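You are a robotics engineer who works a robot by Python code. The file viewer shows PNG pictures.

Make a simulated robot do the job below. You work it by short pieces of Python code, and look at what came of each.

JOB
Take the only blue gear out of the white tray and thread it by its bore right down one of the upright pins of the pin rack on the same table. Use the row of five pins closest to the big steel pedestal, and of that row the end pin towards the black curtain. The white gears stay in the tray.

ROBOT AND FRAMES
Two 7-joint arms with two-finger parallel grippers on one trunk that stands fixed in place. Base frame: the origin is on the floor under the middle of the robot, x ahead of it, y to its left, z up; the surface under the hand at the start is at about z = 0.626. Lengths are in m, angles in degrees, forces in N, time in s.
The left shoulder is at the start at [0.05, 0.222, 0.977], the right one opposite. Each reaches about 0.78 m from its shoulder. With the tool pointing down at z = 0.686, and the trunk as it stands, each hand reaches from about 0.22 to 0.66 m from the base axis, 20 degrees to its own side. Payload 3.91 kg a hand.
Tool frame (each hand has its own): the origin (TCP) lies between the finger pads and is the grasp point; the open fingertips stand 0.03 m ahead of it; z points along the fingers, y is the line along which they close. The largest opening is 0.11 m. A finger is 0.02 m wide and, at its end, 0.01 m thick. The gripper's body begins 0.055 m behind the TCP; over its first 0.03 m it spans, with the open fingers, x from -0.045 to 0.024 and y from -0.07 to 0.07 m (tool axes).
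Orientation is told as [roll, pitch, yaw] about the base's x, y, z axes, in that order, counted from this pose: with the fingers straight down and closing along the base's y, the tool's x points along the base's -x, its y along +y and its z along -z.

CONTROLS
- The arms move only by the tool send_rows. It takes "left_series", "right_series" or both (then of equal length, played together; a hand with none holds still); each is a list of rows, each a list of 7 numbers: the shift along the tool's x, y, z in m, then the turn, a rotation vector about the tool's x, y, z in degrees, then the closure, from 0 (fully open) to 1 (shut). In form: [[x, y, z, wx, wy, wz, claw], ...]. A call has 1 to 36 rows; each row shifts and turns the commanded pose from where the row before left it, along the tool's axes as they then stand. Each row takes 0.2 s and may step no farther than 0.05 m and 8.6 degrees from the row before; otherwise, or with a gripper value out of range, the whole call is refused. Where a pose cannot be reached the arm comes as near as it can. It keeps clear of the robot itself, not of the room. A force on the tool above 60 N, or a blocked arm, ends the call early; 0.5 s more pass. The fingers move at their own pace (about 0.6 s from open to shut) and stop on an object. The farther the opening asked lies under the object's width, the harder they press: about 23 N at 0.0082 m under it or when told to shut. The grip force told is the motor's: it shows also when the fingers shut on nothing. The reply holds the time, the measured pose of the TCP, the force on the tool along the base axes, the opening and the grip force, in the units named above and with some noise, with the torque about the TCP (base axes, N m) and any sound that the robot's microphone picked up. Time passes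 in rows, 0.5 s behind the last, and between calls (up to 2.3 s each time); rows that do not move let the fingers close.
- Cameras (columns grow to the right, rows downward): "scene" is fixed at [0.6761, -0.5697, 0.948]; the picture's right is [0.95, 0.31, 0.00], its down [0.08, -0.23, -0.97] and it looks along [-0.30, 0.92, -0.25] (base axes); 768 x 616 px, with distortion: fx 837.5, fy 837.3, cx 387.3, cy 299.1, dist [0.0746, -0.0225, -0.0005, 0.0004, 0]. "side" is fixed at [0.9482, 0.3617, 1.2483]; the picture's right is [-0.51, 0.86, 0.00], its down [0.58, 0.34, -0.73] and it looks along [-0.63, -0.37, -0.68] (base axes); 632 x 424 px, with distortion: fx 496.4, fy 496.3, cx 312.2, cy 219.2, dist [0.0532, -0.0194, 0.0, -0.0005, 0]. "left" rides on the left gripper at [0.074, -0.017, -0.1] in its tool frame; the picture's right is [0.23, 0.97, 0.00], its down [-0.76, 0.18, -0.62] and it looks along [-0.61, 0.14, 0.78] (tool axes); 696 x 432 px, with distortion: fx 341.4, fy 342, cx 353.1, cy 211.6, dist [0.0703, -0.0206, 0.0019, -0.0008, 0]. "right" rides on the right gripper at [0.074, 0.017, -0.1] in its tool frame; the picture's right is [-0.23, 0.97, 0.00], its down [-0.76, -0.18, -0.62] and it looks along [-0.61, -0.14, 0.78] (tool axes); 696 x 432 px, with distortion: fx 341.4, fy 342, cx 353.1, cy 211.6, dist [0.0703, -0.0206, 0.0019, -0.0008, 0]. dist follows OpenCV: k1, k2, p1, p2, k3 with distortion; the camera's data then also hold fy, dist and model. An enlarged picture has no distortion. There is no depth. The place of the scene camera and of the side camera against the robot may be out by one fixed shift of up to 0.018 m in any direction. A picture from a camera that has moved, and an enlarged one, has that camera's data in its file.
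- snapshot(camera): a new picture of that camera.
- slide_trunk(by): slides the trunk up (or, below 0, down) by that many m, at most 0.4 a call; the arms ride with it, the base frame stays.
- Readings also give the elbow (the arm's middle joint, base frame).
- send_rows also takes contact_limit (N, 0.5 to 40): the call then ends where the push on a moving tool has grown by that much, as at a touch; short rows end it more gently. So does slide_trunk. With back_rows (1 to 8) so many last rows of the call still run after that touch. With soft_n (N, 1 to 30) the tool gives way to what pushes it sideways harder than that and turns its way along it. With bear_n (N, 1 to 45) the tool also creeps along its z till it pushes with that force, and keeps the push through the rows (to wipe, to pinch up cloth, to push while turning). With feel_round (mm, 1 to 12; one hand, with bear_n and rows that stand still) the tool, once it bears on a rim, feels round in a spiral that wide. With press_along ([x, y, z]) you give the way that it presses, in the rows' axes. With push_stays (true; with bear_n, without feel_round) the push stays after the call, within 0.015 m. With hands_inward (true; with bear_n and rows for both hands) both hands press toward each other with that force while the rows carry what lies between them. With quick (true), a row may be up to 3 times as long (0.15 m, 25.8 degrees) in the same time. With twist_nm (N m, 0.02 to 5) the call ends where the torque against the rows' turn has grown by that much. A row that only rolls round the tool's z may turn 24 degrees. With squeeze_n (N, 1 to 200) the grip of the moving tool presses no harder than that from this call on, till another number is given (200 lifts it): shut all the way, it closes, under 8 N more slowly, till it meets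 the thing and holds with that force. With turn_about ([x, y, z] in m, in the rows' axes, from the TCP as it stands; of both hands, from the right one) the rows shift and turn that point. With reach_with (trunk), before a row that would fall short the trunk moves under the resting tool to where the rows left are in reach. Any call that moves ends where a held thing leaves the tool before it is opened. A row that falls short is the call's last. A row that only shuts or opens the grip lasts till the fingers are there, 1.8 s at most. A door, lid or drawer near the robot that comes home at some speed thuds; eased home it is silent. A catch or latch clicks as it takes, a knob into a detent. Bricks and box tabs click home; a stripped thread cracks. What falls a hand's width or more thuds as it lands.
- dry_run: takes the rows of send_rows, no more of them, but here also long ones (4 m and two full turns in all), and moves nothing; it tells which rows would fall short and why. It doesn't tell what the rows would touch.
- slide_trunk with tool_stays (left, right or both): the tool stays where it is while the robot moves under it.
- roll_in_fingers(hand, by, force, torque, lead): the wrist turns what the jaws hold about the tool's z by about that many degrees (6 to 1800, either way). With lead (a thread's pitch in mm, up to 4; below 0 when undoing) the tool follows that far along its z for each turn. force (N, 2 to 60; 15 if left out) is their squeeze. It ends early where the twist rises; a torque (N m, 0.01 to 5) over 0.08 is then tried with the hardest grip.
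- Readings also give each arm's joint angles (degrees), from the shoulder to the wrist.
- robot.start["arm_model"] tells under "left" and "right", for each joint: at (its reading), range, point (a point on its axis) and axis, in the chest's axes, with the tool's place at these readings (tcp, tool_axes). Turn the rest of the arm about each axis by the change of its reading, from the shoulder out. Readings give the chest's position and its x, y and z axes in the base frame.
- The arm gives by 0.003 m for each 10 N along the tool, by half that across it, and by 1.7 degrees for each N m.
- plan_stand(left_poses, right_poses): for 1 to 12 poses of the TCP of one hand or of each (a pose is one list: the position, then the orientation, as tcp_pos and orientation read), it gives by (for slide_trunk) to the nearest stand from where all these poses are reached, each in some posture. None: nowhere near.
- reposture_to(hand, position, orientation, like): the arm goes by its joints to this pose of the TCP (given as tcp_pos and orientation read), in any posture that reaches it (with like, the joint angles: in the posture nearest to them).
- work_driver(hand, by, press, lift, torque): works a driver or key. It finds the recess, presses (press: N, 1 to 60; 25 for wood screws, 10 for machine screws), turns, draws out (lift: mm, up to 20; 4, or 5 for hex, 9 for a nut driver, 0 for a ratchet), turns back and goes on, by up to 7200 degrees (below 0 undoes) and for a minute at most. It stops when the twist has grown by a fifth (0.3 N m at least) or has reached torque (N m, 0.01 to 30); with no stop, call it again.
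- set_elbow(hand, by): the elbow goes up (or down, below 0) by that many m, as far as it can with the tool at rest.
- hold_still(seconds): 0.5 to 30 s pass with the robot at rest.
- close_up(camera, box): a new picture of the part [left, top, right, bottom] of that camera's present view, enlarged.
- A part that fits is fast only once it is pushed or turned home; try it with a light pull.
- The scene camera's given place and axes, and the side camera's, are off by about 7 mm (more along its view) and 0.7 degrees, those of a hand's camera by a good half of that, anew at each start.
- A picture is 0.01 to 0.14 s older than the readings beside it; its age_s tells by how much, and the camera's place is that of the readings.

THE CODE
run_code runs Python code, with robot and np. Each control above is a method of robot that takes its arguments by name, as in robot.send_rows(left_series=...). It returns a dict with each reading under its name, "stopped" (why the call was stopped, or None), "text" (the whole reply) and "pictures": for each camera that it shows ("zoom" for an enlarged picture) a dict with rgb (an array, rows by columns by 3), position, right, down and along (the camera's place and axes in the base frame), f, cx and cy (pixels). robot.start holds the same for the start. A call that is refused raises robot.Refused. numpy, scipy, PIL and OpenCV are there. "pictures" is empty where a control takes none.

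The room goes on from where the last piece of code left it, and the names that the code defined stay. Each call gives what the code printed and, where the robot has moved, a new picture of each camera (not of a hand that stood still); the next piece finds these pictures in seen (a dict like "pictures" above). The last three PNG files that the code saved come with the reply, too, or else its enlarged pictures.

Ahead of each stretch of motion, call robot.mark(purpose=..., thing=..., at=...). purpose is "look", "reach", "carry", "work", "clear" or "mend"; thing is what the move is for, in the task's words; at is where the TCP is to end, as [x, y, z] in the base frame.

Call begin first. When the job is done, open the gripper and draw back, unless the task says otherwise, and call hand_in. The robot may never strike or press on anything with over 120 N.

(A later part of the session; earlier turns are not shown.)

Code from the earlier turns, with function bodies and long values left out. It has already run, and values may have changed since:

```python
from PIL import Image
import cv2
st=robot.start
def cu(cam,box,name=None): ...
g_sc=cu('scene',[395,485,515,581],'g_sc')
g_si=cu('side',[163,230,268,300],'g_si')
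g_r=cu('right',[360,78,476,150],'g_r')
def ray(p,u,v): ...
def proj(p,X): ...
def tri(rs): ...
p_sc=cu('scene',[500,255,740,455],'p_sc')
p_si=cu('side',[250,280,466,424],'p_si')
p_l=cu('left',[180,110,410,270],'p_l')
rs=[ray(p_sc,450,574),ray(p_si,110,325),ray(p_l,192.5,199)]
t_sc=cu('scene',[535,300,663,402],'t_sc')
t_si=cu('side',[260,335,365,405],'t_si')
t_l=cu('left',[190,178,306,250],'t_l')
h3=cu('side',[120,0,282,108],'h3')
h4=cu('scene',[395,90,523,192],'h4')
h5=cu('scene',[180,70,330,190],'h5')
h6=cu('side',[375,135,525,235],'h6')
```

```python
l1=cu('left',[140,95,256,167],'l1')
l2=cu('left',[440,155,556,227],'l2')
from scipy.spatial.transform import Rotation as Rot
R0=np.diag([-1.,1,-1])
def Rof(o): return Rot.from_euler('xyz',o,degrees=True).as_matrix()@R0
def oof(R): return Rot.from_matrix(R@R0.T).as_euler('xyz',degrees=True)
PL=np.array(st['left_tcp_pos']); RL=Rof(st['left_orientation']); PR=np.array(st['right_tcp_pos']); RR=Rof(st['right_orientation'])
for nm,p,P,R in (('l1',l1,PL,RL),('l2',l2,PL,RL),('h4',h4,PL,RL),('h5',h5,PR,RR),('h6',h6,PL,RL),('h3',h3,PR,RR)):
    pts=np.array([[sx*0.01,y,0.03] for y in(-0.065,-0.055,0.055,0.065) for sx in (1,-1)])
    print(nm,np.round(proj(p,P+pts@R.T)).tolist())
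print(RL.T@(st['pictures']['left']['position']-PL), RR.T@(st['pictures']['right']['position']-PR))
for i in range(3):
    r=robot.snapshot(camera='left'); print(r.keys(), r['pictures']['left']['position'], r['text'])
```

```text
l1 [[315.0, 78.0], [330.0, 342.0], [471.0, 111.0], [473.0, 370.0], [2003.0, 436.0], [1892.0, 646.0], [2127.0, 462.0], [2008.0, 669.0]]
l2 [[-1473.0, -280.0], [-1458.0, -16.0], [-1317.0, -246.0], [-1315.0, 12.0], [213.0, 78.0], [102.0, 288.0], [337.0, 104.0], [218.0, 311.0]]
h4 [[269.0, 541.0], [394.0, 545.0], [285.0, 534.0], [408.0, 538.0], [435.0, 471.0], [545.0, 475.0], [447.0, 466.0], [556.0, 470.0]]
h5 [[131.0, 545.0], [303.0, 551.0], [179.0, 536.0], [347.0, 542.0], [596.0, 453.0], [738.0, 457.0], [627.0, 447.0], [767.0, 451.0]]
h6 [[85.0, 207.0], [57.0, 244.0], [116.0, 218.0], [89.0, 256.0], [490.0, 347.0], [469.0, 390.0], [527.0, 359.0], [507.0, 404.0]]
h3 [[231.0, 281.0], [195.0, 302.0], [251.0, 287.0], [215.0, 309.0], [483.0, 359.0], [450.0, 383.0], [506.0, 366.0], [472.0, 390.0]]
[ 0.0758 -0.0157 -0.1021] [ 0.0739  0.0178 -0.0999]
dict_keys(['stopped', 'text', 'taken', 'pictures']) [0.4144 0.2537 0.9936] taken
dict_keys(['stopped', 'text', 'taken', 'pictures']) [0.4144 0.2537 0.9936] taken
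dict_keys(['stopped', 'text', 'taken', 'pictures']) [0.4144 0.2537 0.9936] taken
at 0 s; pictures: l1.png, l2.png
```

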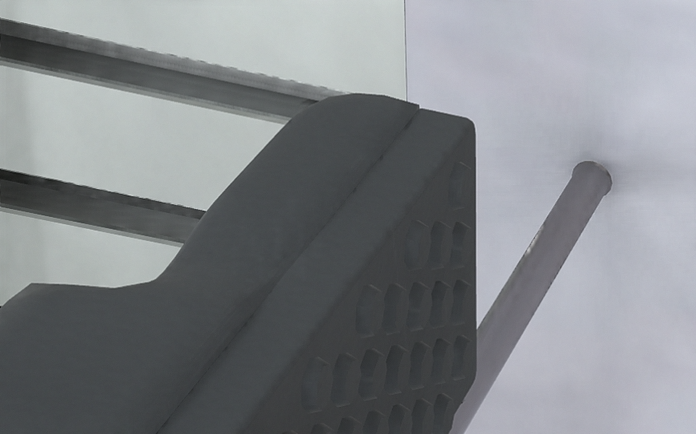

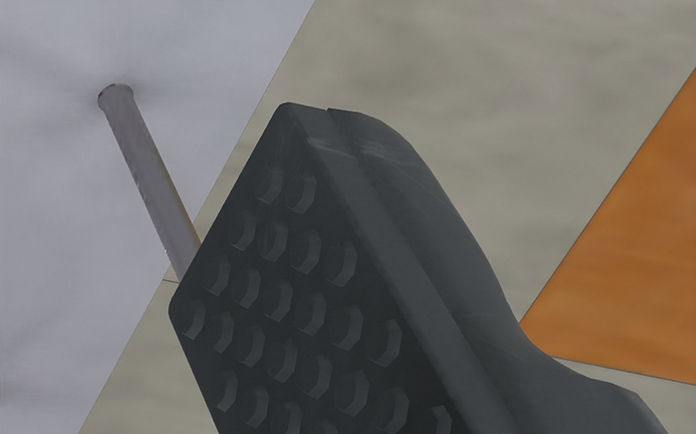

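```python
from scipy.optimize import least_squares
S=st['pictures']
def d2(u,v): return ((u-0.5)/2,(v-0.5)/2)
obs=[] # (cam, pic, u,v, name, sigma_px)
def O(cam,p,uv,name,s): obs.append((cam,p,uv[0],uv[1],name,s))
known={}
for h,P,R in(('L',PL,RL),('R',PR,RR)):
    for yn,y in (('mo',-0.064),('mi',-0.055),('pi',0.055),('po',0.064)):
        for xn,x in (('n',0.01),('c',0),('f',-0.01)):
            known[h+yn+xn]=P+R@np.array([x,y,0.03])
O('scene',h4,(447,412),'Lpic',3);O('scene',h4,(290,472.5),'Lmoc',4);O('scene',h5,(612.5,378.5),'Rpic',6);O('scene',h5,(154,452.5),'Rmoc',10)
O('side',h6,(84,234),'Lmif',2);O('side',h6,(114,194),'Lmin',3);O('side',h6,(475,368),'Lpif',2)
O('side',h3,(214,296),'Rmif',3);O('side',h3,(248,274),'Rmin',3);O('side',h3,(452,369),'Rpif',3)
O('left',l1,(475,119),'Lmin',8);O('left',l1,(476,377),'Lmif',8);O('left',l2,(283,100),'Lpin',8);O('left',l2,(167,312),'Lpif',8)
for uv,n in (((466,319),'Rmin'),((501,388),'Rmif'),((968,211),'Rpin'),((967,295),'Rpif')): O('right',S['right'],d2(*uv),n,2)
O('scene',g_sc,(382.5,158),'G',2);O('side',g_si,(293.5,165),'G',2);O('right',g_r,(347.5,271),'G',2)
for n,a,b,c in (('W1',(683,956),(511,458),(860,69)),('W2',(614,1076),(426,429),(697.5,129)),('W3',(1074,1159),(304,535),(745,356.5))):
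    O('scene',S['scene'],d2(*a),n,.7);O('side',S['side'],d2(*b),n,.7);O('right',S['right'],d2(*c),n,.7)
# pins: row r (0 = farthest), column c (0 = right end); t tip, b base
O('scene',t_sc,(683,181),'t00',2);O('side',t_si,(146.5,67),'t00',2);O('left',t_l,(128.5,370),'t00',2)
O('scene',p_sc,(450,574),'b00',2);O('side',t_si,(165,335),'b00',2);O('left',t_l,(288,33),'b00',2)
O('scene',t_sc,(688,68),'t01',2);O('side',t_si,(436.5,218),'t01',2);O('left',t_l,(520,432),'t01',3)
O('scene',t_sc,(119.5,138),'t10',2);O('side',p_si,(199,60),'t10',1.5);O('right',S['right'],d2(1332,285),'t10',.7)
O('scene',p_sc,(173,542),'b10',2);O('side',t_si,(345.5,66),'b10',2);O('left',p_l,(197,42),'b10',1.5);O('right',S['right'],d2(1210,206),'b10',1)
O('right',S['right'],d2(1184,320),'b00',1)
O('scene',t_sc,(166,31),'t11',2);O('side',p_si,(332,122),'t11',1.5);O('left',t_l,(567,67),'t11',2)
O('scene',p_sc,(197,464),'b11',2);O('side',t_si,(592,191),'b11',2);O('left',p_l,(355.5,75),'b11',1.5)
O('scene',p_sc,(212,154),'t12',2);O('side',p_si,(476.5,190),'t12',1.5);O('left',p_l,(507.5,250),'t12',1.5)
O('scene',p_sc,(302,512),'s1',2);O('side',t_si,(397,245),'s1',2);O('left',p_l,(274,132),'s1',1.5)
for n,a,b,c,d in (('t20',(905,634),(702,513),(412,132),None),('b20',(901,839),(696,601),(485,67),(1252,31)),('t21',(935,598),(786,546),(597,178),None),('b21',(931,792),(773,637),(623,103),None),('t22',(960,569),(878,586),(766,219),None),('b22',(956,751),(857,675),(751,135),None),('t24',(1003,522),(1089,674),(1073,286),None),('b24',(998,684),(1043,762),(990,195),None),('t30',(744,619),(750,446),None,None),('b30',(745,821),(740,536),None,None),('t34',(877,516),(1115,585),(1209,76),None),('b34',(875,673),(1070,675),(1078,23),None),('s2',(854,813),(742,590),(548,11),None)):
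    for cam,uv in (('scene',a),('side',b),('left',c),('right',d)):
        if uv: O(cam,S[cam],d2(*uv),n,.8)
cams=['scene','side','left','right']
def adj(p,x):
    q=dict(p); Rr=Rot.from_rotvec(x[3:6]).as_matrix()
    q['position']=np.array(p['position'])+x[:3]
    for k in('right','down','along'): q[k]=Rr@np.array(p[k])
    return q
names=sorted({o[4] for o in obs if o[4] not in known})
X0=np.array([tri([ray(o[1],o[2],o[3]) for o in obs if o[4]==n])[0] for n in names])
def res(x):
    r=[]
    C={c:x[6*i:6*i+6] for i,c in enumerate(cams)}; Xs=dict(zip(names,x[24:].reshape(-1,3))); Xs.update(known)
    for c,p,u,v,n,s in obs: r+=list((proj(adj(p,C[c]),Xs[n])[0]-(u,v))/s)
    for c in cams:
        k=(0.01,0.7) if c in('scene','side') else (0.004,0.4)
        r+=list(C[c][:3]/k[0])+list(np.degrees(C[c][3:])/k[1])
    return np.array(r)
sol=least_squares(res,np.r_[np.zeros(24),X0.ravel()],loss='soft_l1',x_scale=0.001)
CAL={c:sol.x[6*i:6*i+6] for i,c in enumerate(cams)}; W=dict(zip(names,sol.x[24:].reshape(-1,3)))
for c in cams: print(c,CAL[c][:3],np.degrees(CAL[c][3:]))
for n in names: print(n,W[n])
r=res(sol.x); print(np.sqrt(np.mean(r**2)))
for i,o in enumerate(obs):
    if np.abs(r[2*i:2*i+2]).max()>1.3: print(o[0],o[4],r[2*i:2*i+2])
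```

```text
scene [-0.0044  0.0122 -0.0101] [-0.1083 -0.0367 -0.6134]
side [ 0.001   0.0042 -0.0076] [-0.3411  0.0181  0.0504]
left [ 0.0026 -0.0022 -0.0058] [-0.0471  0.006   0.0184]
right [-0.0006 -0.0019  0.0069] [-0.205  -0.1795  0.0524]
G [ 0.5632 -0.0515  0.6592]
W1 [ 0.4736 -0.0301  0.6589]
W2 [ 0.4818 -0.1151  0.6594]
W3 [ 0.6264 -0.118   0.6596]
b00 [0.6821 0.1666 0.6311]
b10 [0.6032 0.1666 0.6311]
b11 [0.6032 0.2314 0.631 ]
b20 [0.5107 0.1667 0.6313]
b21 [0.5107 0.2314 0.6311]
b22 [0.5106 0.2958 0.6312]
b24 [0.5117 0.4251 0.6309]
b30 [0.4327 0.1667 0.6311]
b34 [0.4337 0.4251 0.631 ]
s1 [0.6379 0.2001 0.6316]
s2 [0.4813 0.1933 0.6307]
t00 [0.6813 0.1667 0.7339]
t01 [0.6815 0.2317 0.7337]
t10 [0.6024 0.1663 0.7336]
t11 [0.6026 0.2316 0.7336]
t12 [0.5974 0.2949 0.7249]
t20 [0.511  0.1666 0.7318]
t21 [0.511  0.2314 0.733 ]
t22 [0.5115 0.2963 0.7329]
t24 [0.5115 0.4255 0.7323]
t30 [0.4327 0.167  0.7325]
t34 [0.4336 0.4258 0.7319]
1.5406855289661638
side Lmif [2.0254 0.1689]
side Lpif [-1.9678 -0.7488]
side Rpif [-1.8007 -0.4752]
scene t12 [  1.0125 -11.1794]
left t12 [  0.1582 -18.3989]
at 0 s; pictures: none, as the robot has not moved
```

```python
obs=[o for o in obs if not (o[4]=='t12' and o[0]=='scene')]
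sol=least_squares(res,sol.x,loss='soft_l1',x_scale=0.001)
CAL={c:sol.x[6*i:6*i+6] for i,c in enumerate(cams)}; W=dict(zip(names,sol.x[24:].reshape(-1,3)))
print(W['G'],W['t00'],W['b00'],np.sqrt(np.mean(res(sol.x)**2)))
G=W['G']
def onz(p,u,v,z):
    o,d=ray(p,u,v); return o+d*(z-o[2])/d[2]
def circ(c,r,n=90):
    a=np.linspace(0,2*np.pi,n); return np.c_[c[0]+r*np.cos(a),c[1]+r*np.sin(a),np.full(n,c[2])]
def draw(p,curves,name,sc=1):
    im=cv2.resize(p['rgb'].copy(),None,fx=sc,fy=sc,interpolation=cv2.INTER_CUBIC)
    for c in curves:
        uv=(proj(p,c)+.5)*sc-.5
        cv2.polylines(im,[np.round(uv*16).astype(np.int32)],False,(255,60,0),1,cv2.LINE_AA,4)
    Image.fromarray(im).save(name+'.png')
gc=[circ(G,0.0175),circ(G,0.004),circ(G-[0,0,.015],0.0175),circ(G-[0,0,.015],0.0255),circ(G-[0,0,.03],0.0255)]
draw(adj(g_sc,CAL['scene']),gc,'o1')
A={c:adj(S[c],CAL[c]) for c in cams}
for a,b,c in (((630,847),(612,447),None),((1318,945),(397,668),(988,400)),((322,1115),(420,362),(535,15)),(None,(188,545),(672,446))):
    print(tri([ray(A[k],*d2(*uv)) for k,uv in (('scene',a),('side',b),('right',c)) if uv]))
print('pin dia',44/t_sc['f']*((W['t00']-A['scene']['position'])@A['scene']['along']),'bore',75/g_sc['f']*((G-A['scene']['position'])@A['scene']['along']))
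def Rta(t,a): return Rof([0,-t,a])
print(Rta(28,25))
def tcp_for(top,t,a,depth=0.0135,ahead=0.004):
    R=Rta(t,a); h=np.array([np.cos(np.radians(a)),np.sin(np.radians(a)),0])
    corner=np.array(top)-[0,0,depth]-ahead*h
    return corner-R@np.array([0.01,0,0.03])
PIN=W['t00'].copy()
for t in (20,24,28):
    ps=[list(tcp_for([PIN[0],PIN[1],z],t,25))+[0,-t,25] for z in (0.661,0.72,0.78)]
    ps+=[list(tcp_for(G,t,-70))+[0,-t,-70]]
    r=robot.plan_stand(left_poses=[[float(v) for v in p] for p in ps]); print(t,r['text'])
```

```text
[ 0.5632 -0.0515  0.6591] [0.6813 0.1667 0.7338] [0.6821 0.1667 0.631 ] 0.49297129447515875
(array([0.425 , 0.0406, 0.6666]), [0.0007, 0.0007])
(array([0.6914, 0.0317, 0.6685]), [0.0024, 0.0022, 0.0022])
(array([ 0.4154, -0.1748,  0.6677]), [0.0014, 0.0017, 0.001])
(array([ 0.6825, -0.1819,  0.6671]), [0.0007, 0.0007])
pin dia 0.006246860889286482 bore 0.007921896460577166
[[-0.8002 -0.4226  0.4255]
 [-0.3731  0.9063  0.1984]
 [-0.4695 -0.     -0.8829]]
20 by: None
24 by: None
28 by: None
at 0 s; pictures: scene, side, o1.png
```

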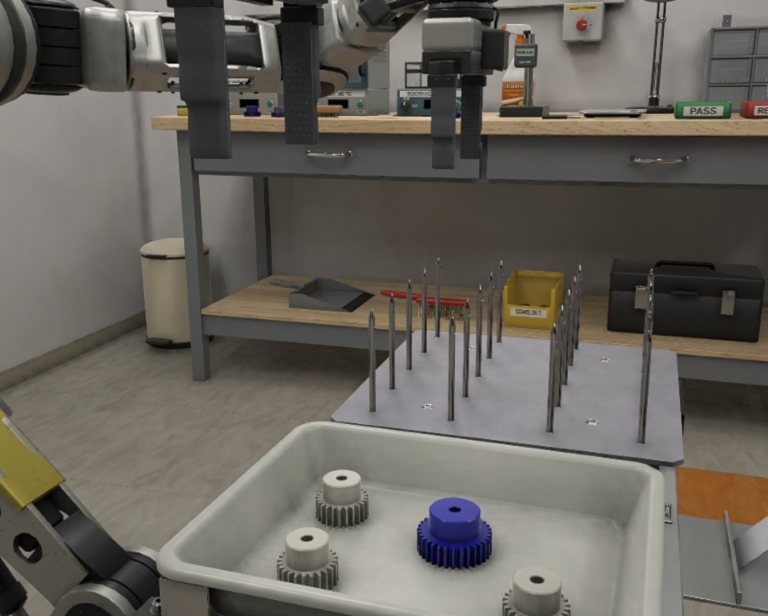

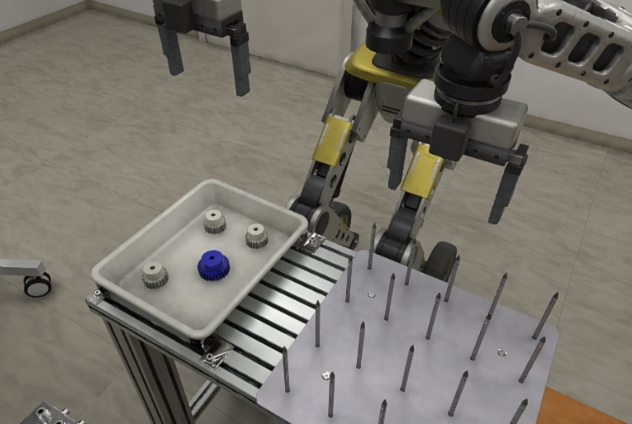

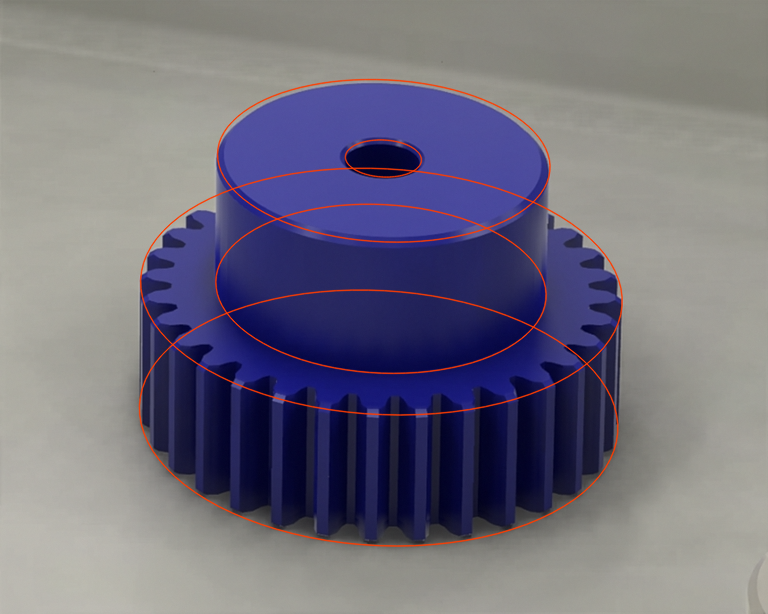

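```python
import time
def ps_(ps):
    r=robot.plan_stand(left_poses=[[float(v) for v in p] for p in ps]); return r['text']
t0=time.time()
for t in (24,30,36):
    for a in (0,25):
        print('pin',t,a,[ps_([list(tcp_for([PIN[0],PIN[1],z],t,a))+[0,-t,a]]) for z in (0.661,0.78)])
    for a in (-70,-40,0):
        print('gear',t,a,ps_([list(tcp_for(G,t,a))+[0,-t,a]]))
print(time.time()-t0)
```

```text
pin 24 0 ['by: -0.1', 'by: 0.0']
pin 24 25 ['by: None', 'by: None']
gear 24 -70 by: -0.1
gear 24 -40 by: -0.1
gear 24 0 by: 0.0
pin 30 0 ['by: -0.1', 'by: 0.0']
pin 30 25 ['by: -0.1', 'by: 0.0']
gear 30 -70 by: -0.1
gear 30 -40 by: -0.1
gear 30 0 by: 0.0
pin 36 0 ['by: -0.1', 'by: 0.0']
pin 36 25 ['by: -0.1', 'by: 0.0']
gear 36 -70 by: -0.1
gear 36 -40 by: -0.1
gear 36 0 by: 0.0
1.3290233612060547
at 0 s; pictures: scene, side
```

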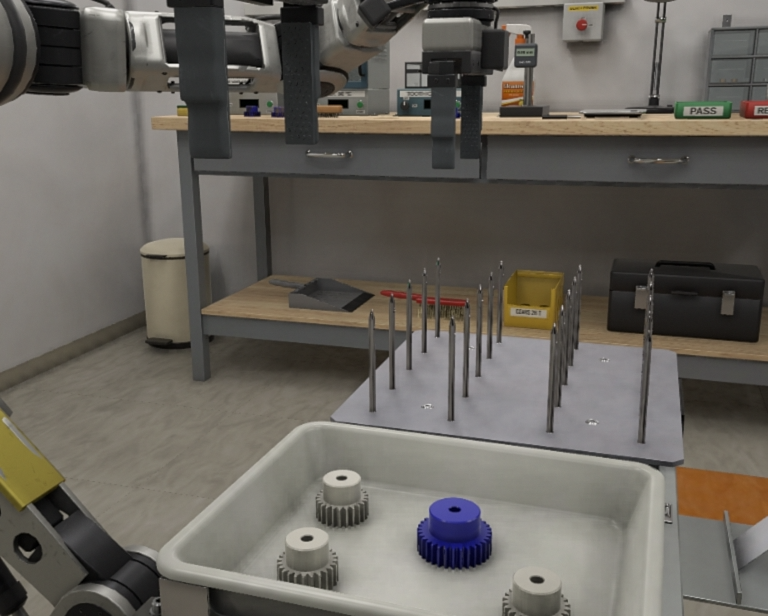

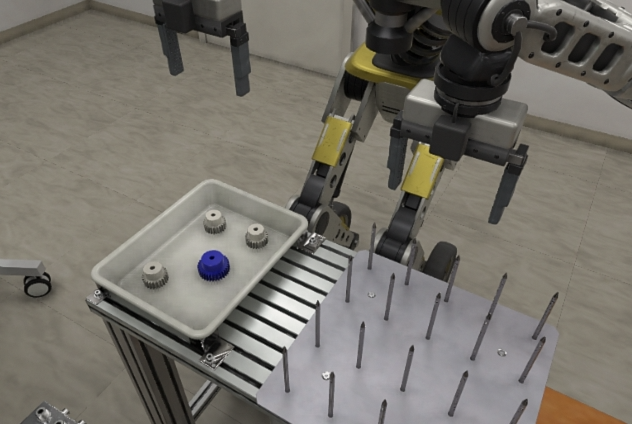

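```python
pins=np.array([[x,0.1667+0.0647*j] for x in (0.6815,0.6027,0.511,0.433) for j in range(5)])
pp=np.array([[x,y,z] for x,y in pins for z in np.linspace(0.631,0.7338,42)])
boxes={'body':([-.024,-.06,-.11],[.024,.06,-.055]),'box':([-.045,-.02,-.1],[-.02,.02,-.055]),'fm':([-.012,-.045,-.055],[.012,-.0175,.03]),'fp':([-.012,.0175,-.055],[.012,.045,.03]),'cam':([.02,-.017,-.1],[.074,-.017,-.1])}
def clear(P,R,pts=pp):
    q=(pts-P)@R; out={}
    for k,(lo,hi) in boxes.items():
        d=np.linalg.norm(np.maximum(0,np.maximum(np.array(lo)-q,q-np.array(hi))),axis=1)
        out[k]=(round(d[:42].min()*1000),round(d[42:].min()*1000))
    return out
SH=np.array([0.0487,0.2212,0.877])
for t in (24,26,28,30,33):
    for a in (0,10,15,20,25):
        R=Rta(t,a);P=tcp_for([PIN[0],PIN[1],0.661],t,a); w=P-0.19*R[:,2]
        print(t,a,'reach',round(np.linalg.norm(w-SH),3),round(np.linalg.norm(w+[0,0,.12]-SH),3),clear(P,R))
```

```text
24 0 reach 0.552 0.559 {'body': (9, 10), 'box': (8, 45), 'fm': (18, 42), 'fp': (17, 20), 'cam': (74, 27)}
24 10 reach 0.554 0.562 {'body': (9, 18), 'box': (8, 45), 'fm': (18, 48), 'fp': (17, 19), 'cam': (74, 37)}
24 15 reach 0.557 0.565 {'body': (9, 17), 'box': (8, 45), 'fm': (18, 52), 'fp': (17, 18), 'cam': (74, 43)}
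24 20 reach 0.56 0.568 {'body': (9, 15), 'box': (8, 44), 'fm': (17, 56), 'fp': (18, 17), 'cam': (74, 49)}
24 25 reach 0.564 0.572 {'body': (9, 12), 'box': (8, 44), 'fm': (17, 59), 'fp': (18, 18), 'cam': (74, 56)}
26 0 reach 0.545 0.552 {'body': (12, 13), 'box': (9, 46), 'fm': (18, 40), 'fp': (17, 20), 'cam': (77, 26)}
26 10 reach 0.548 0.555 {'body': (12, 14), 'box': (9, 46), 'fm': (18, 46), 'fp': (17, 19), 'cam': (77, 37)}
26 15 reach 0.551 0.558 {'body': (12, 13), 'box': (9, 46), 'fm': (18, 50), 'fp': (17, 18), 'cam': (77, 43)}
26 20 reach 0.554 0.561 {'body': (12, 11), 'box': (9, 45), 'fm': (17, 54), 'fp': (18, 17), 'cam': (77, 49)}
26 25 reach 0.558 0.565 {'body': (12, 9), 'box': (9, 45), 'fm': (17, 58), 'fp': (18, 18), 'cam': (77, 55)}
28 0 reach 0.538 0.544 {'body': (15, 11), 'box': (11, 46), 'fm': (18, 37), 'fp': (17, 20), 'cam': (80, 25)}
28 10 reach 0.541 0.548 {'body': (15, 10), 'box': (11, 47), 'fm': (18, 45), 'fp': (17, 19), 'cam': (80, 36)}
28 15 reach 0.544 0.551 {'body': (15, 9), 'box': (11, 47), 'fm': (18, 49), 'fp': (17, 18), 'cam': (80, 42)}
28 20 reach 0.548 0.555 {'body': (15, 7), 'box': (11, 47), 'fm': (17, 53), 'fp': (18, 17), 'cam': (80, 49)}
28 25 reach 0.553 0.559 {'body': (15, 5), 'box': (11, 47), 'fm': (17, 57), 'fp': (18, 18), 'cam': (80, 55)}
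30 0 reach 0.531 0.537 {'body': (18, 7), 'box': (12, 46), 'fm': (18, 35), 'fp': (17, 20), 'cam': (82, 25)}
30 10 reach 0.535 0.541 {'body': (18, 6), 'box': (12, 47), 'fm': (18, 43), 'fp': (17, 19), 'cam': (82, 36)}
30 15 reach 0.538 0.544 {'body': (18, 5), 'box': (12, 48), 'fm': (18, 47), 'fp': (17, 18), 'cam': (82, 42)}
30 20 reach 0.542 0.548 {'body': (18, 3), 'box': (12, 48), 'fm': (17, 51), 'fp': (18, 17), 'cam': (82, 48)}
30 25 reach 0.547 0.553 {'body': (18, 1), 'box': (12, 47), 'fm': (17, 56), 'fp': (18, 18), 'cam': (82, 55)}
33 0 reach 0.522 0.526 {'body': (22, 2), 'box': (15, 46), 'fm': (18, 32), 'fp': (17, 20), 'cam': (87, 24)}
33 10 reach 0.526 0.53 {'body': (22, 1), 'box': (15, 45), 'fm': (18, 40), 'fp': (17, 19), 'cam': (87, 35)}
33 15 reach 0.529 0.534 {'body': (22, 0), 'box': (15, 43), 'fm': (18, 45), 'fp': (17, 18), 'cam': (87, 42)}
33 20 reach 0.534 0.539 {'body': (22, 0), 'box': (15, 42), 'fm': (17, 50), 'fp': (18, 18), 'cam': (87, 48)}
33 25 reach 0.539 0.544 {'body': (22, 0), 'box': (15, 42), 'fm': (17, 54), 'fp': (18, 19), 'cam': (87, 54)}
at 0 s; pictures: none, as the robot has not moved
```

```python
print('knee',tri([ray(A['scene'],103,622),ray(A['side'],320,224)]))
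from scipy.spatial.transform import Slerp
T,AY=25,10
RG=Rta(T,AY); PG=tcp_for(G,T,AY); print(PG)
def rows_from(P,R,poses,claws):
    out=[]
    for (p,r),c in zip(poses,claws):
        out.append([float(v) for v in np.r_[R.T@(p-P),Rot.from_matrix(R.T@r).as_rotvec(degrees=True),c]]); P,R=p,r
    return out
def ease(n):
    s=np.arange(1,n+1)/n; return s*s*(3-2*s)
def bez(cps,s):
    c=[np.array(p,float) for p in cps]
    while len(c)>1: c=[(1-s)*a+s*b for a,b in zip(c[:-1],c[1:])]
    return c[0]
def path(cps,Ra,Rb,n):
    u=np.linspace(0,1,400); pts=np.array([bez(cps,s) for s in u]); L=np.r_[0,np.cumsum(np.linalg.norm(np.diff(pts,axis=0),axis=1))]
    sl=Slerp([0,1],Rot.from_matrix([Ra,Rb]))
    return [(bez(cps,np.interp(s*L[-1],L,u)),sl(min(1,s)).as_matrix()) for s in ease(n)]
def approach(PL,RL,PR,RR,n=16):
    pre=PG+[0,0,0.035]
    lp=path([PL,[0.53,0.08,PL[2]+0.005],[pre[0],pre[1],0.83],pre],RL,RG,n)
    rp=path([PR,[0.44,-0.28,PR[2]]],RR,RR,9); rp+=[rp[-1]]*(n-9)
    return rows_from(PL,RL,lp,0.48*ease(n)),rows_from(PR,RR,rp,[0]*n),lp
lr,rr,lp=approach(PL,RL,PR,RR)
print(robot.dry_run(left_series=lr,right_series=rr)['text'])
lr,rr,lp=approach(PL-[0,0,.08],RL,PR-[0,0,.08],RR)
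for p,r in lp: print(p,min(min(v) for v in clear(p,r).values()))
```

```text
knee (array([ 0.2567, -0.0276,  0.4954]), [0.0003, 0.0003])
[ 0.5557 -0.0528  0.677 ]
every row is in reach
[0.4911 0.2652 0.8116] 48
[0.4936 0.2532 0.8119] 49
[0.4975 0.2347 0.8125] 51
[0.5025 0.2106 0.8132] 50
[0.5084 0.1821 0.814 ] 50
[0.515  0.1503 0.8146] 50
[0.5219 0.1162 0.8145] 50
[0.5291 0.0811 0.8131] 64
[0.5361 0.0461 0.8094] 89
[0.5428 0.0129 0.8018] 117
[ 0.5485 -0.0161  0.7885] 143
[ 0.5526 -0.037   0.7689] 160
[ 0.5548 -0.0479  0.747 ] 170
[ 0.5556 -0.0518  0.7285] 170
[ 0.5557 -0.0527  0.7163] 168
[ 0.5557 -0.0528  0.712 ] 167
at 0 s; pictures: scene, side
```

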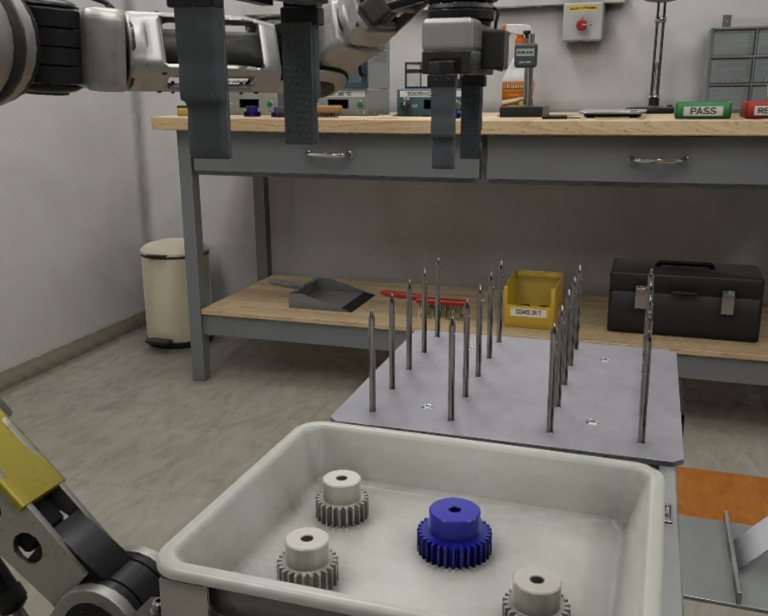

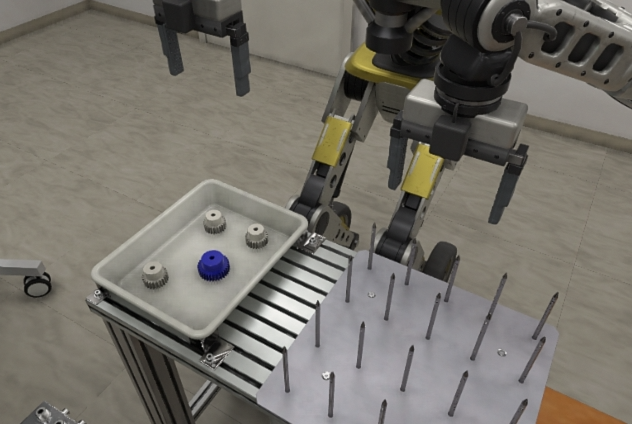

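```python
pre=PG+[0,0,0.035]
robot.mark(purpose='reach',thing='blue gear',at=[float(v) for v in pre])
r1=robot.slide_trunk(by=-0.08); print(r1['text'])
if not r1['stopped']:
    P1=np.array(r1['left_tcp_pos']);R1=Rof(r1['left_orientation']);P2=np.array(r1['right_tcp_pos']);R2=Rof(r1['right_orientation'])
    lr,rr,lp=approach(P1,R1,P2,R2,14)
    d=robot.dry_run(left_series=lr,right_series=rr)['text']; print(d)
    if 'every row is in reach' in d:
        r2=robot.send_rows(left_series=lr,right_series=rr); print(r2['text'])
```

```text
time: 1.6
left_tcp_pos: [0.4899, 0.2697, 0.8135]
left_orientation: [0.0, 0.0, 0.0]
left_wrist_force: [-0.2, -0.5, 0.1]
left_wrist_torque: [-0.02, 0.01, -0.01]
left_finger_gap: 0.11
left_gripper_force: 0.0
left_joint angles: [86.2, 45.3, -63.3, 86.1, 85.4, -113.7, 39.2]
left_elbow: [0.2712, 0.4217, 0.8877]
right_tcp_pos: [0.4552, -0.101, 0.8514]
right_orientation: [0.0, 0.0, -0.1]
right_wrist_force: [-0.4, -0.3, -0.6]
right_wrist_torque: [0.01, -0.01, -0.01]
right_finger_gap: 0.1102
right_gripper_force: 0.0
right_joint angles: [94.5, 25.1, -68.4, 88.8, -86.0, 113.6, -114.6]
right_elbow: [0.3266, -0.3316, 0.9236]
trunk travel left (down, up): [-0.139, 0.343]
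chest position: [0.0001, -0.0, 0.8952]
chest axes: [[1.0, 0.0, 0.0001], [0.0, 1.0, 0.0], [-0.0001, 0.0, 1.0]]
every row is in reach
time: 4.8
left_tcp_pos: [0.5563, -0.0531, 0.7103]
left_orientation: [0.2, -25.0, 9.8]
left_wrist_force: [1.0, 0.8, -1.2]
left_wrist_torque: [-0.01, 0.0, 0.0]
left_finger_gap: 0.057
left_gripper_force: 0.1
left_joint angles: [88.7, -2.4, -91.0, 64.6, 64.7, -83.4, 78.6]
left_elbow: [0.3468, 0.1896, 0.886]
right_tcp_pos: [0.439, -0.2795, 0.8491]
right_orientation: [0.0, 0.0, -0.1]
right_wrist_force: [0.2, 0.6, 0.5]
right_wrist_torque: [0.01, -0.03, 0.01]
right_finger_gap: 0.1102
right_gripper_force: 0.0
right_joint angles: [106.7, 55.4, -85.4, 97.1, -77.9, 106.9, -136.1]
right_elbow: [0.2273, -0.4558, 0.9532]
left joints allow a turn about the tool's z of: [250.0, -120.0]
right joints allow a turn about the tool's z of: [310.0, -30.0]
trunk travel left (down, up): [-0.139, 0.343]
chest position: [-0.0009, 0.0, 0.8965]
chest axes: [[1.0, 0.0, 0.0], [0.0, 1.0, 0.0], [0.0, 0.0, 1.0]]
at 5 s; pictures: scene, right, left, side
```

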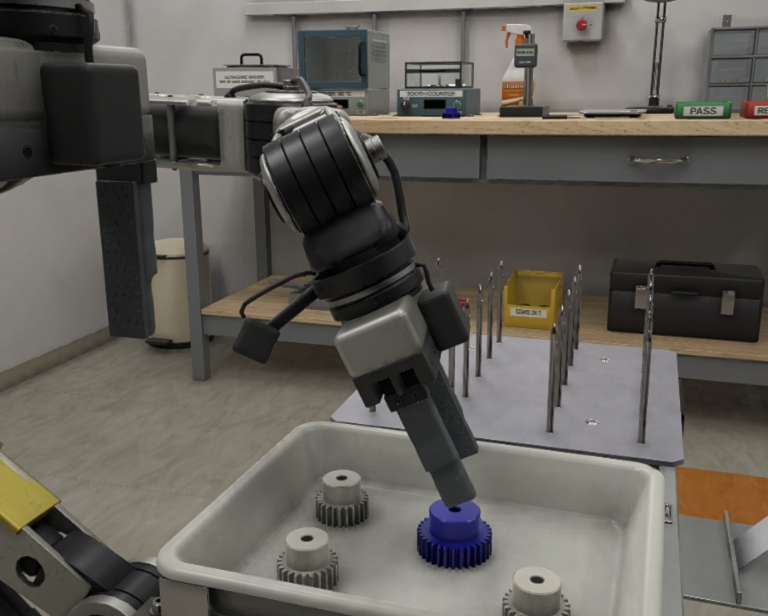

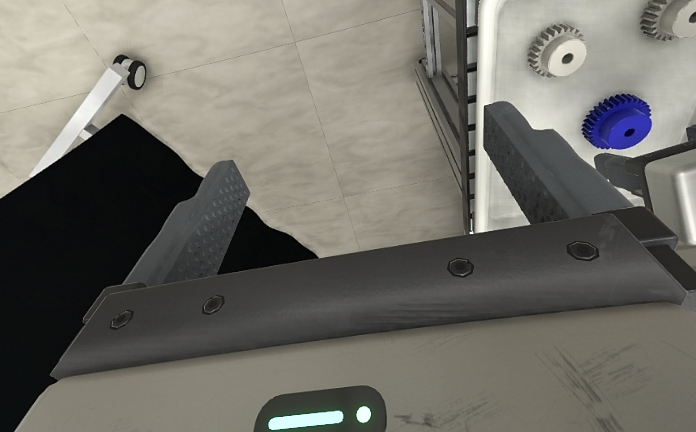

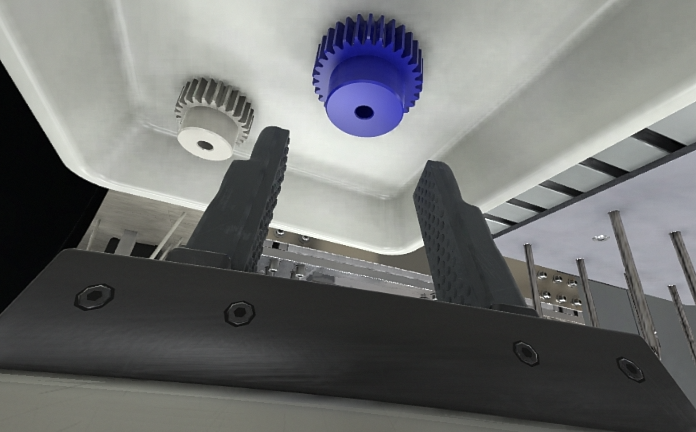

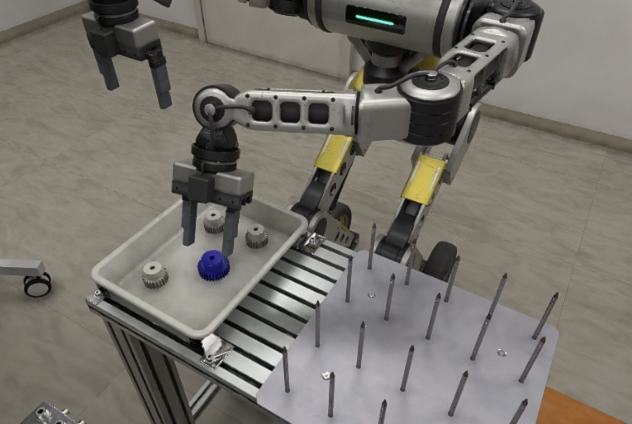

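```python
Pc,Rc=lp[-1]   # commanded
def meas(r): return np.array(r['left_tcp_pos']),Rof(r['left_orientation'])
Pm,Rm=meas(r2)
# hand camera in the tool frame, from the adjustment
HC={k:(RL.T@(A['left'][k]-PL) if k=='position' else RL.T@A['left'][k]) for k in('position','right','down','along')}
print(HC, Rm.T@(seen['left']['position']-Pm))
def hand(p,P,R):
    q=dict(p)
    for k in HC: q[k]=R@HC[k]+(P if k=='position' else 0)
    return q
def fing(P,R,gap):
    out=[]
    for s in(-1,1):
        for y in (gap/2,gap/2+0.009):
            out.append(P+np.array([[.01,s*y,0],[.01,s*y,.03],[-.01,s*y,.03],[-.01,s*y,0]])@R.T)
    return out
a1=cu('scene',[365,430,555,582]);a2=cu('side',[155,212,269,288]);a3=cu('left',[220,0,510,180])
cv=fing(Pm,Rm,0.057)+gc
draw(adj(a1,CAL['scene']),cv,'a1');draw(adj(a2,CAL['side']),cv,'a2',2);draw(hand(a3,Pm,Rm),cv,'a3',2)
```

```text
{'position': array([ 0.0733, -0.0179, -0.0964]), 'right': array([0.2271, 0.9739, 0.0012]), 'down': array([-0.7622,  0.1785, -0.6223]), 'along': array([-0.6063,  0.1403,  0.7827])} [ 0.074  -0.0152 -0.1012]
at 5 s; pictures: a1.png, a2.png, a3.png
```

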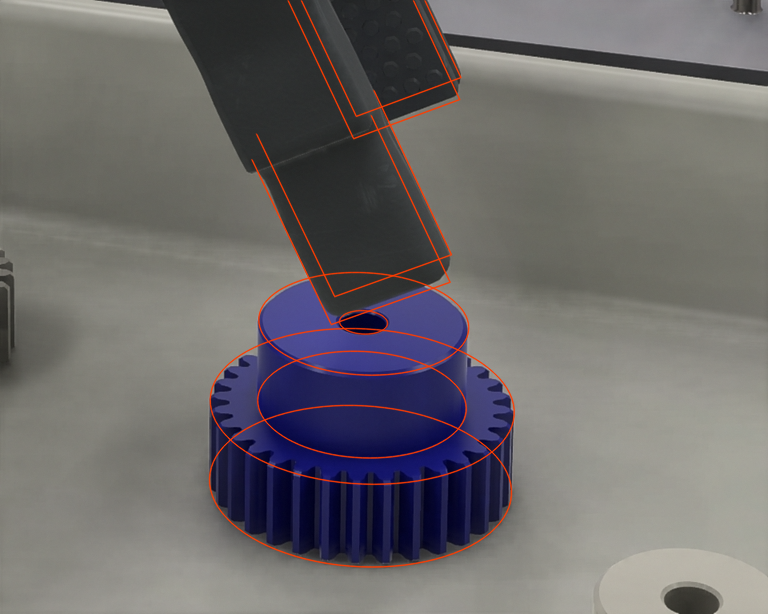

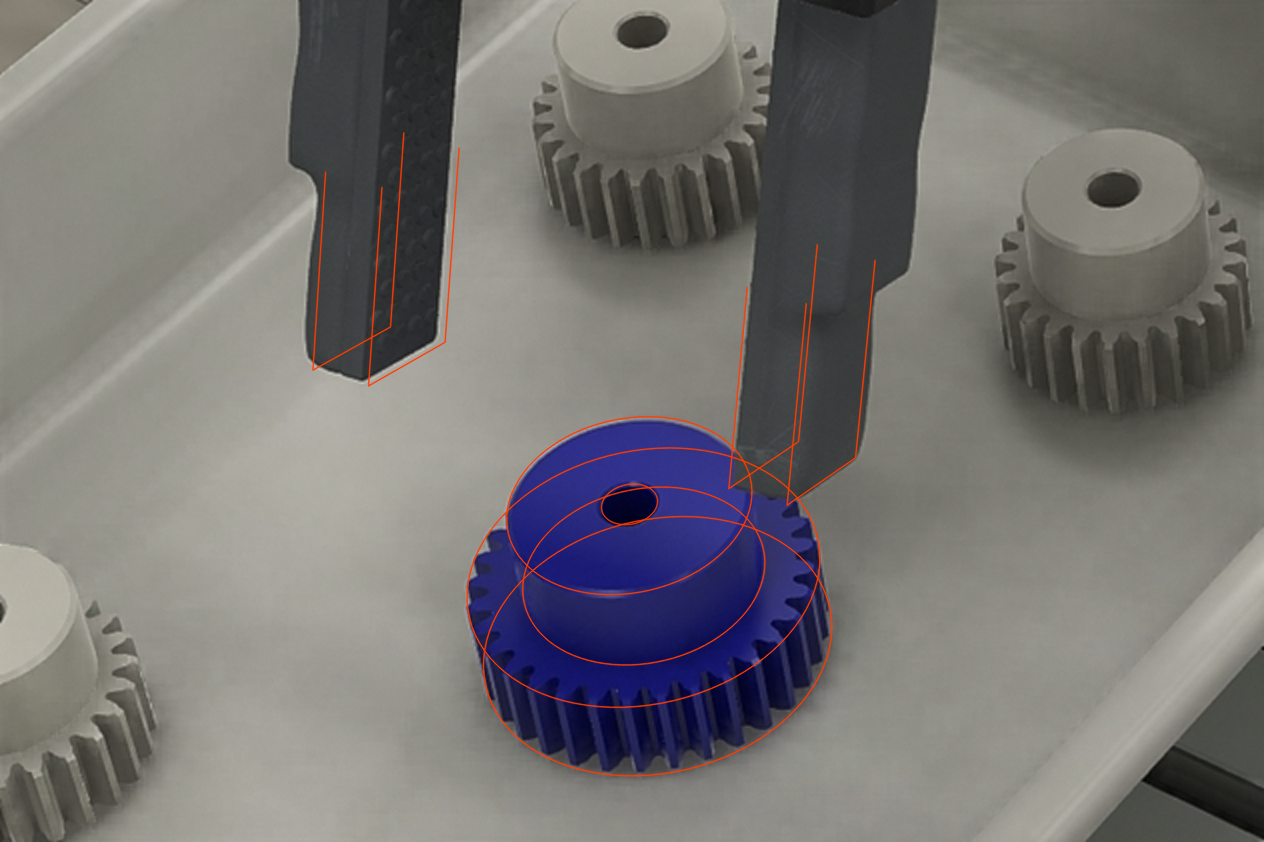

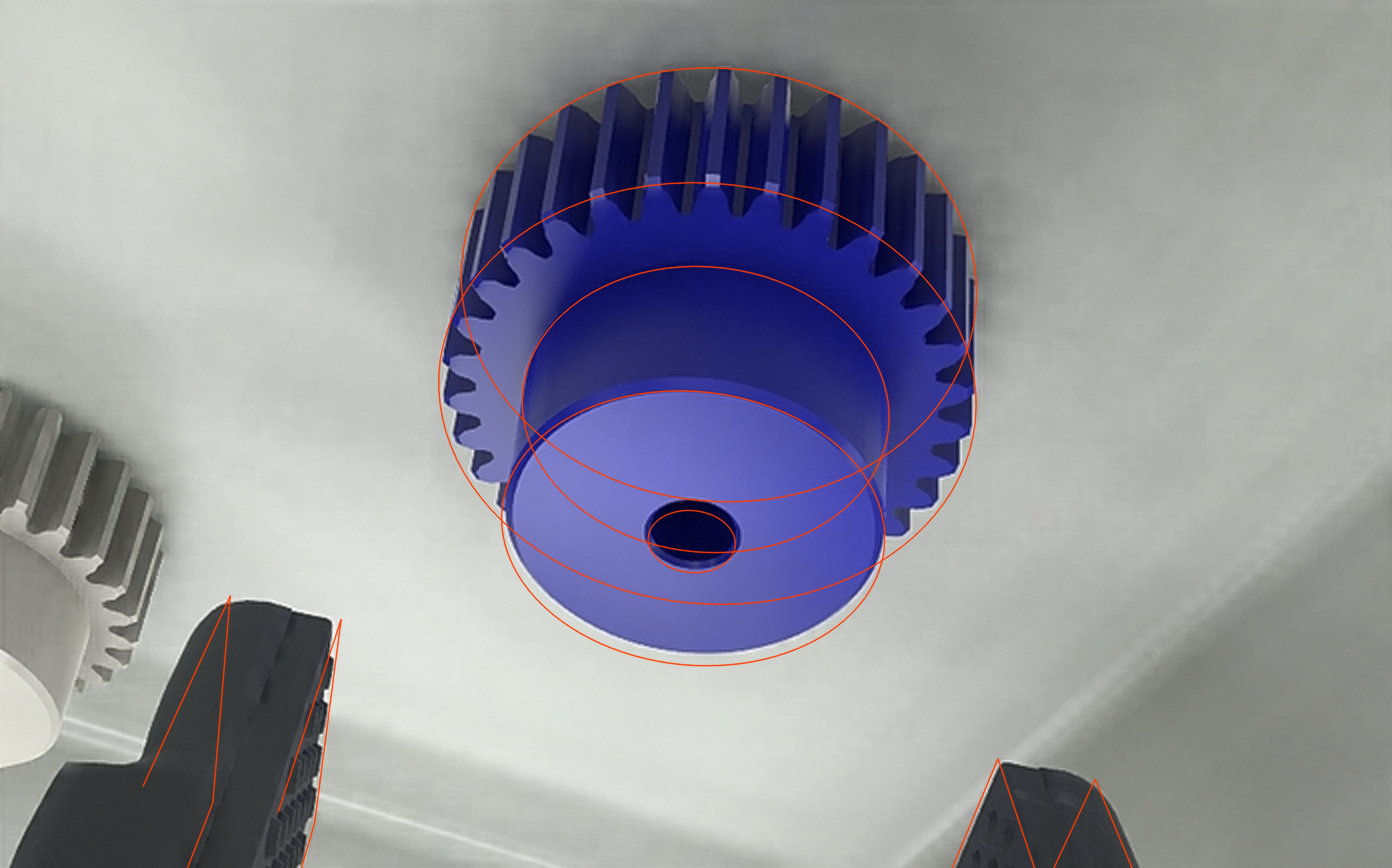

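```python
def line(dv,n,claw,R=None):
    R=Rc if R is None else R
    s=np.diff(np.r_[0,ease(n)])
    return [[float(v) for v in np.r_[R.T@(np.array(dv)*k),0,0,0,claw]] for k in s]
dv=np.array([-0.0003,0.0002,-0.0338])
robot.mark(purpose='reach',thing='blue gear',at=[float(v) for v in PG])
rows=line(dv,5,0.48)+[[0,0,0,0,0,0,1.0]]
r3=robot.send_rows(left_series=rows); print(r3['text']); Pc=Pc+dv
Pm,Rm=meas(r3)
a1=cu('scene',[365,430,555,582]);a2=cu('side',[155,212,269,288]);a3=cu('left',[215,40,505,220])
cv=fing(Pm,Rm,0.035)+gc
draw(adj(a1,CAL['scene']),cv,'a1');draw(adj(a2,CAL['side']),cv,'a2',2);draw(hand(a3,Pm,Rm),cv,'a3',2)
```

```text
time: 7.0
left_tcp_pos: [0.5546, -0.051, 0.6754]
left_orientation: [0.2, -25.0, 9.8]
left_wrist_force: [0.4, -1.0, -0.5]
left_wrist_torque: [-0.03, 0.01, -0.01]
left_finger_gap: 0.0338
left_gripper_force: 22.4
left_joint angles: [85.1, -2.4, -92.6, 64.5, 61.9, -80.8, 79.9]
left_elbow: [0.3454, 0.1913, 0.8703]
right_tcp_pos: [0.439, -0.2796, 0.8491]
right_orientation: [0.0, 0.0, -0.1]
right_wrist_force: [0.2, 0.8, 0.3]
right_wrist_torque: [0.01, 0.02, -0.01]
right_finger_gap: 0.1102
right_gripper_force: 0.0
right_joint angles: [106.7, 55.4, -85.4, 97.1, -77.9, 106.9, -136.1]
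right_elbow: [0.2273, -0.4558, 0.9532]
left joints allow a turn about the tool's z of: [250.0, -120.0]
trunk travel left (down, up): [-0.139, 0.343]
chest position: [-0.0009, 0.0, 0.8965]
chest axes: [[1.0, 0.0, 0.0], [0.0, 1.0, 0.0], [0.0, 0.0, 1.0]]
at 7 s; pictures: scene, left, side, a1.png, a2.png, a3.png
```

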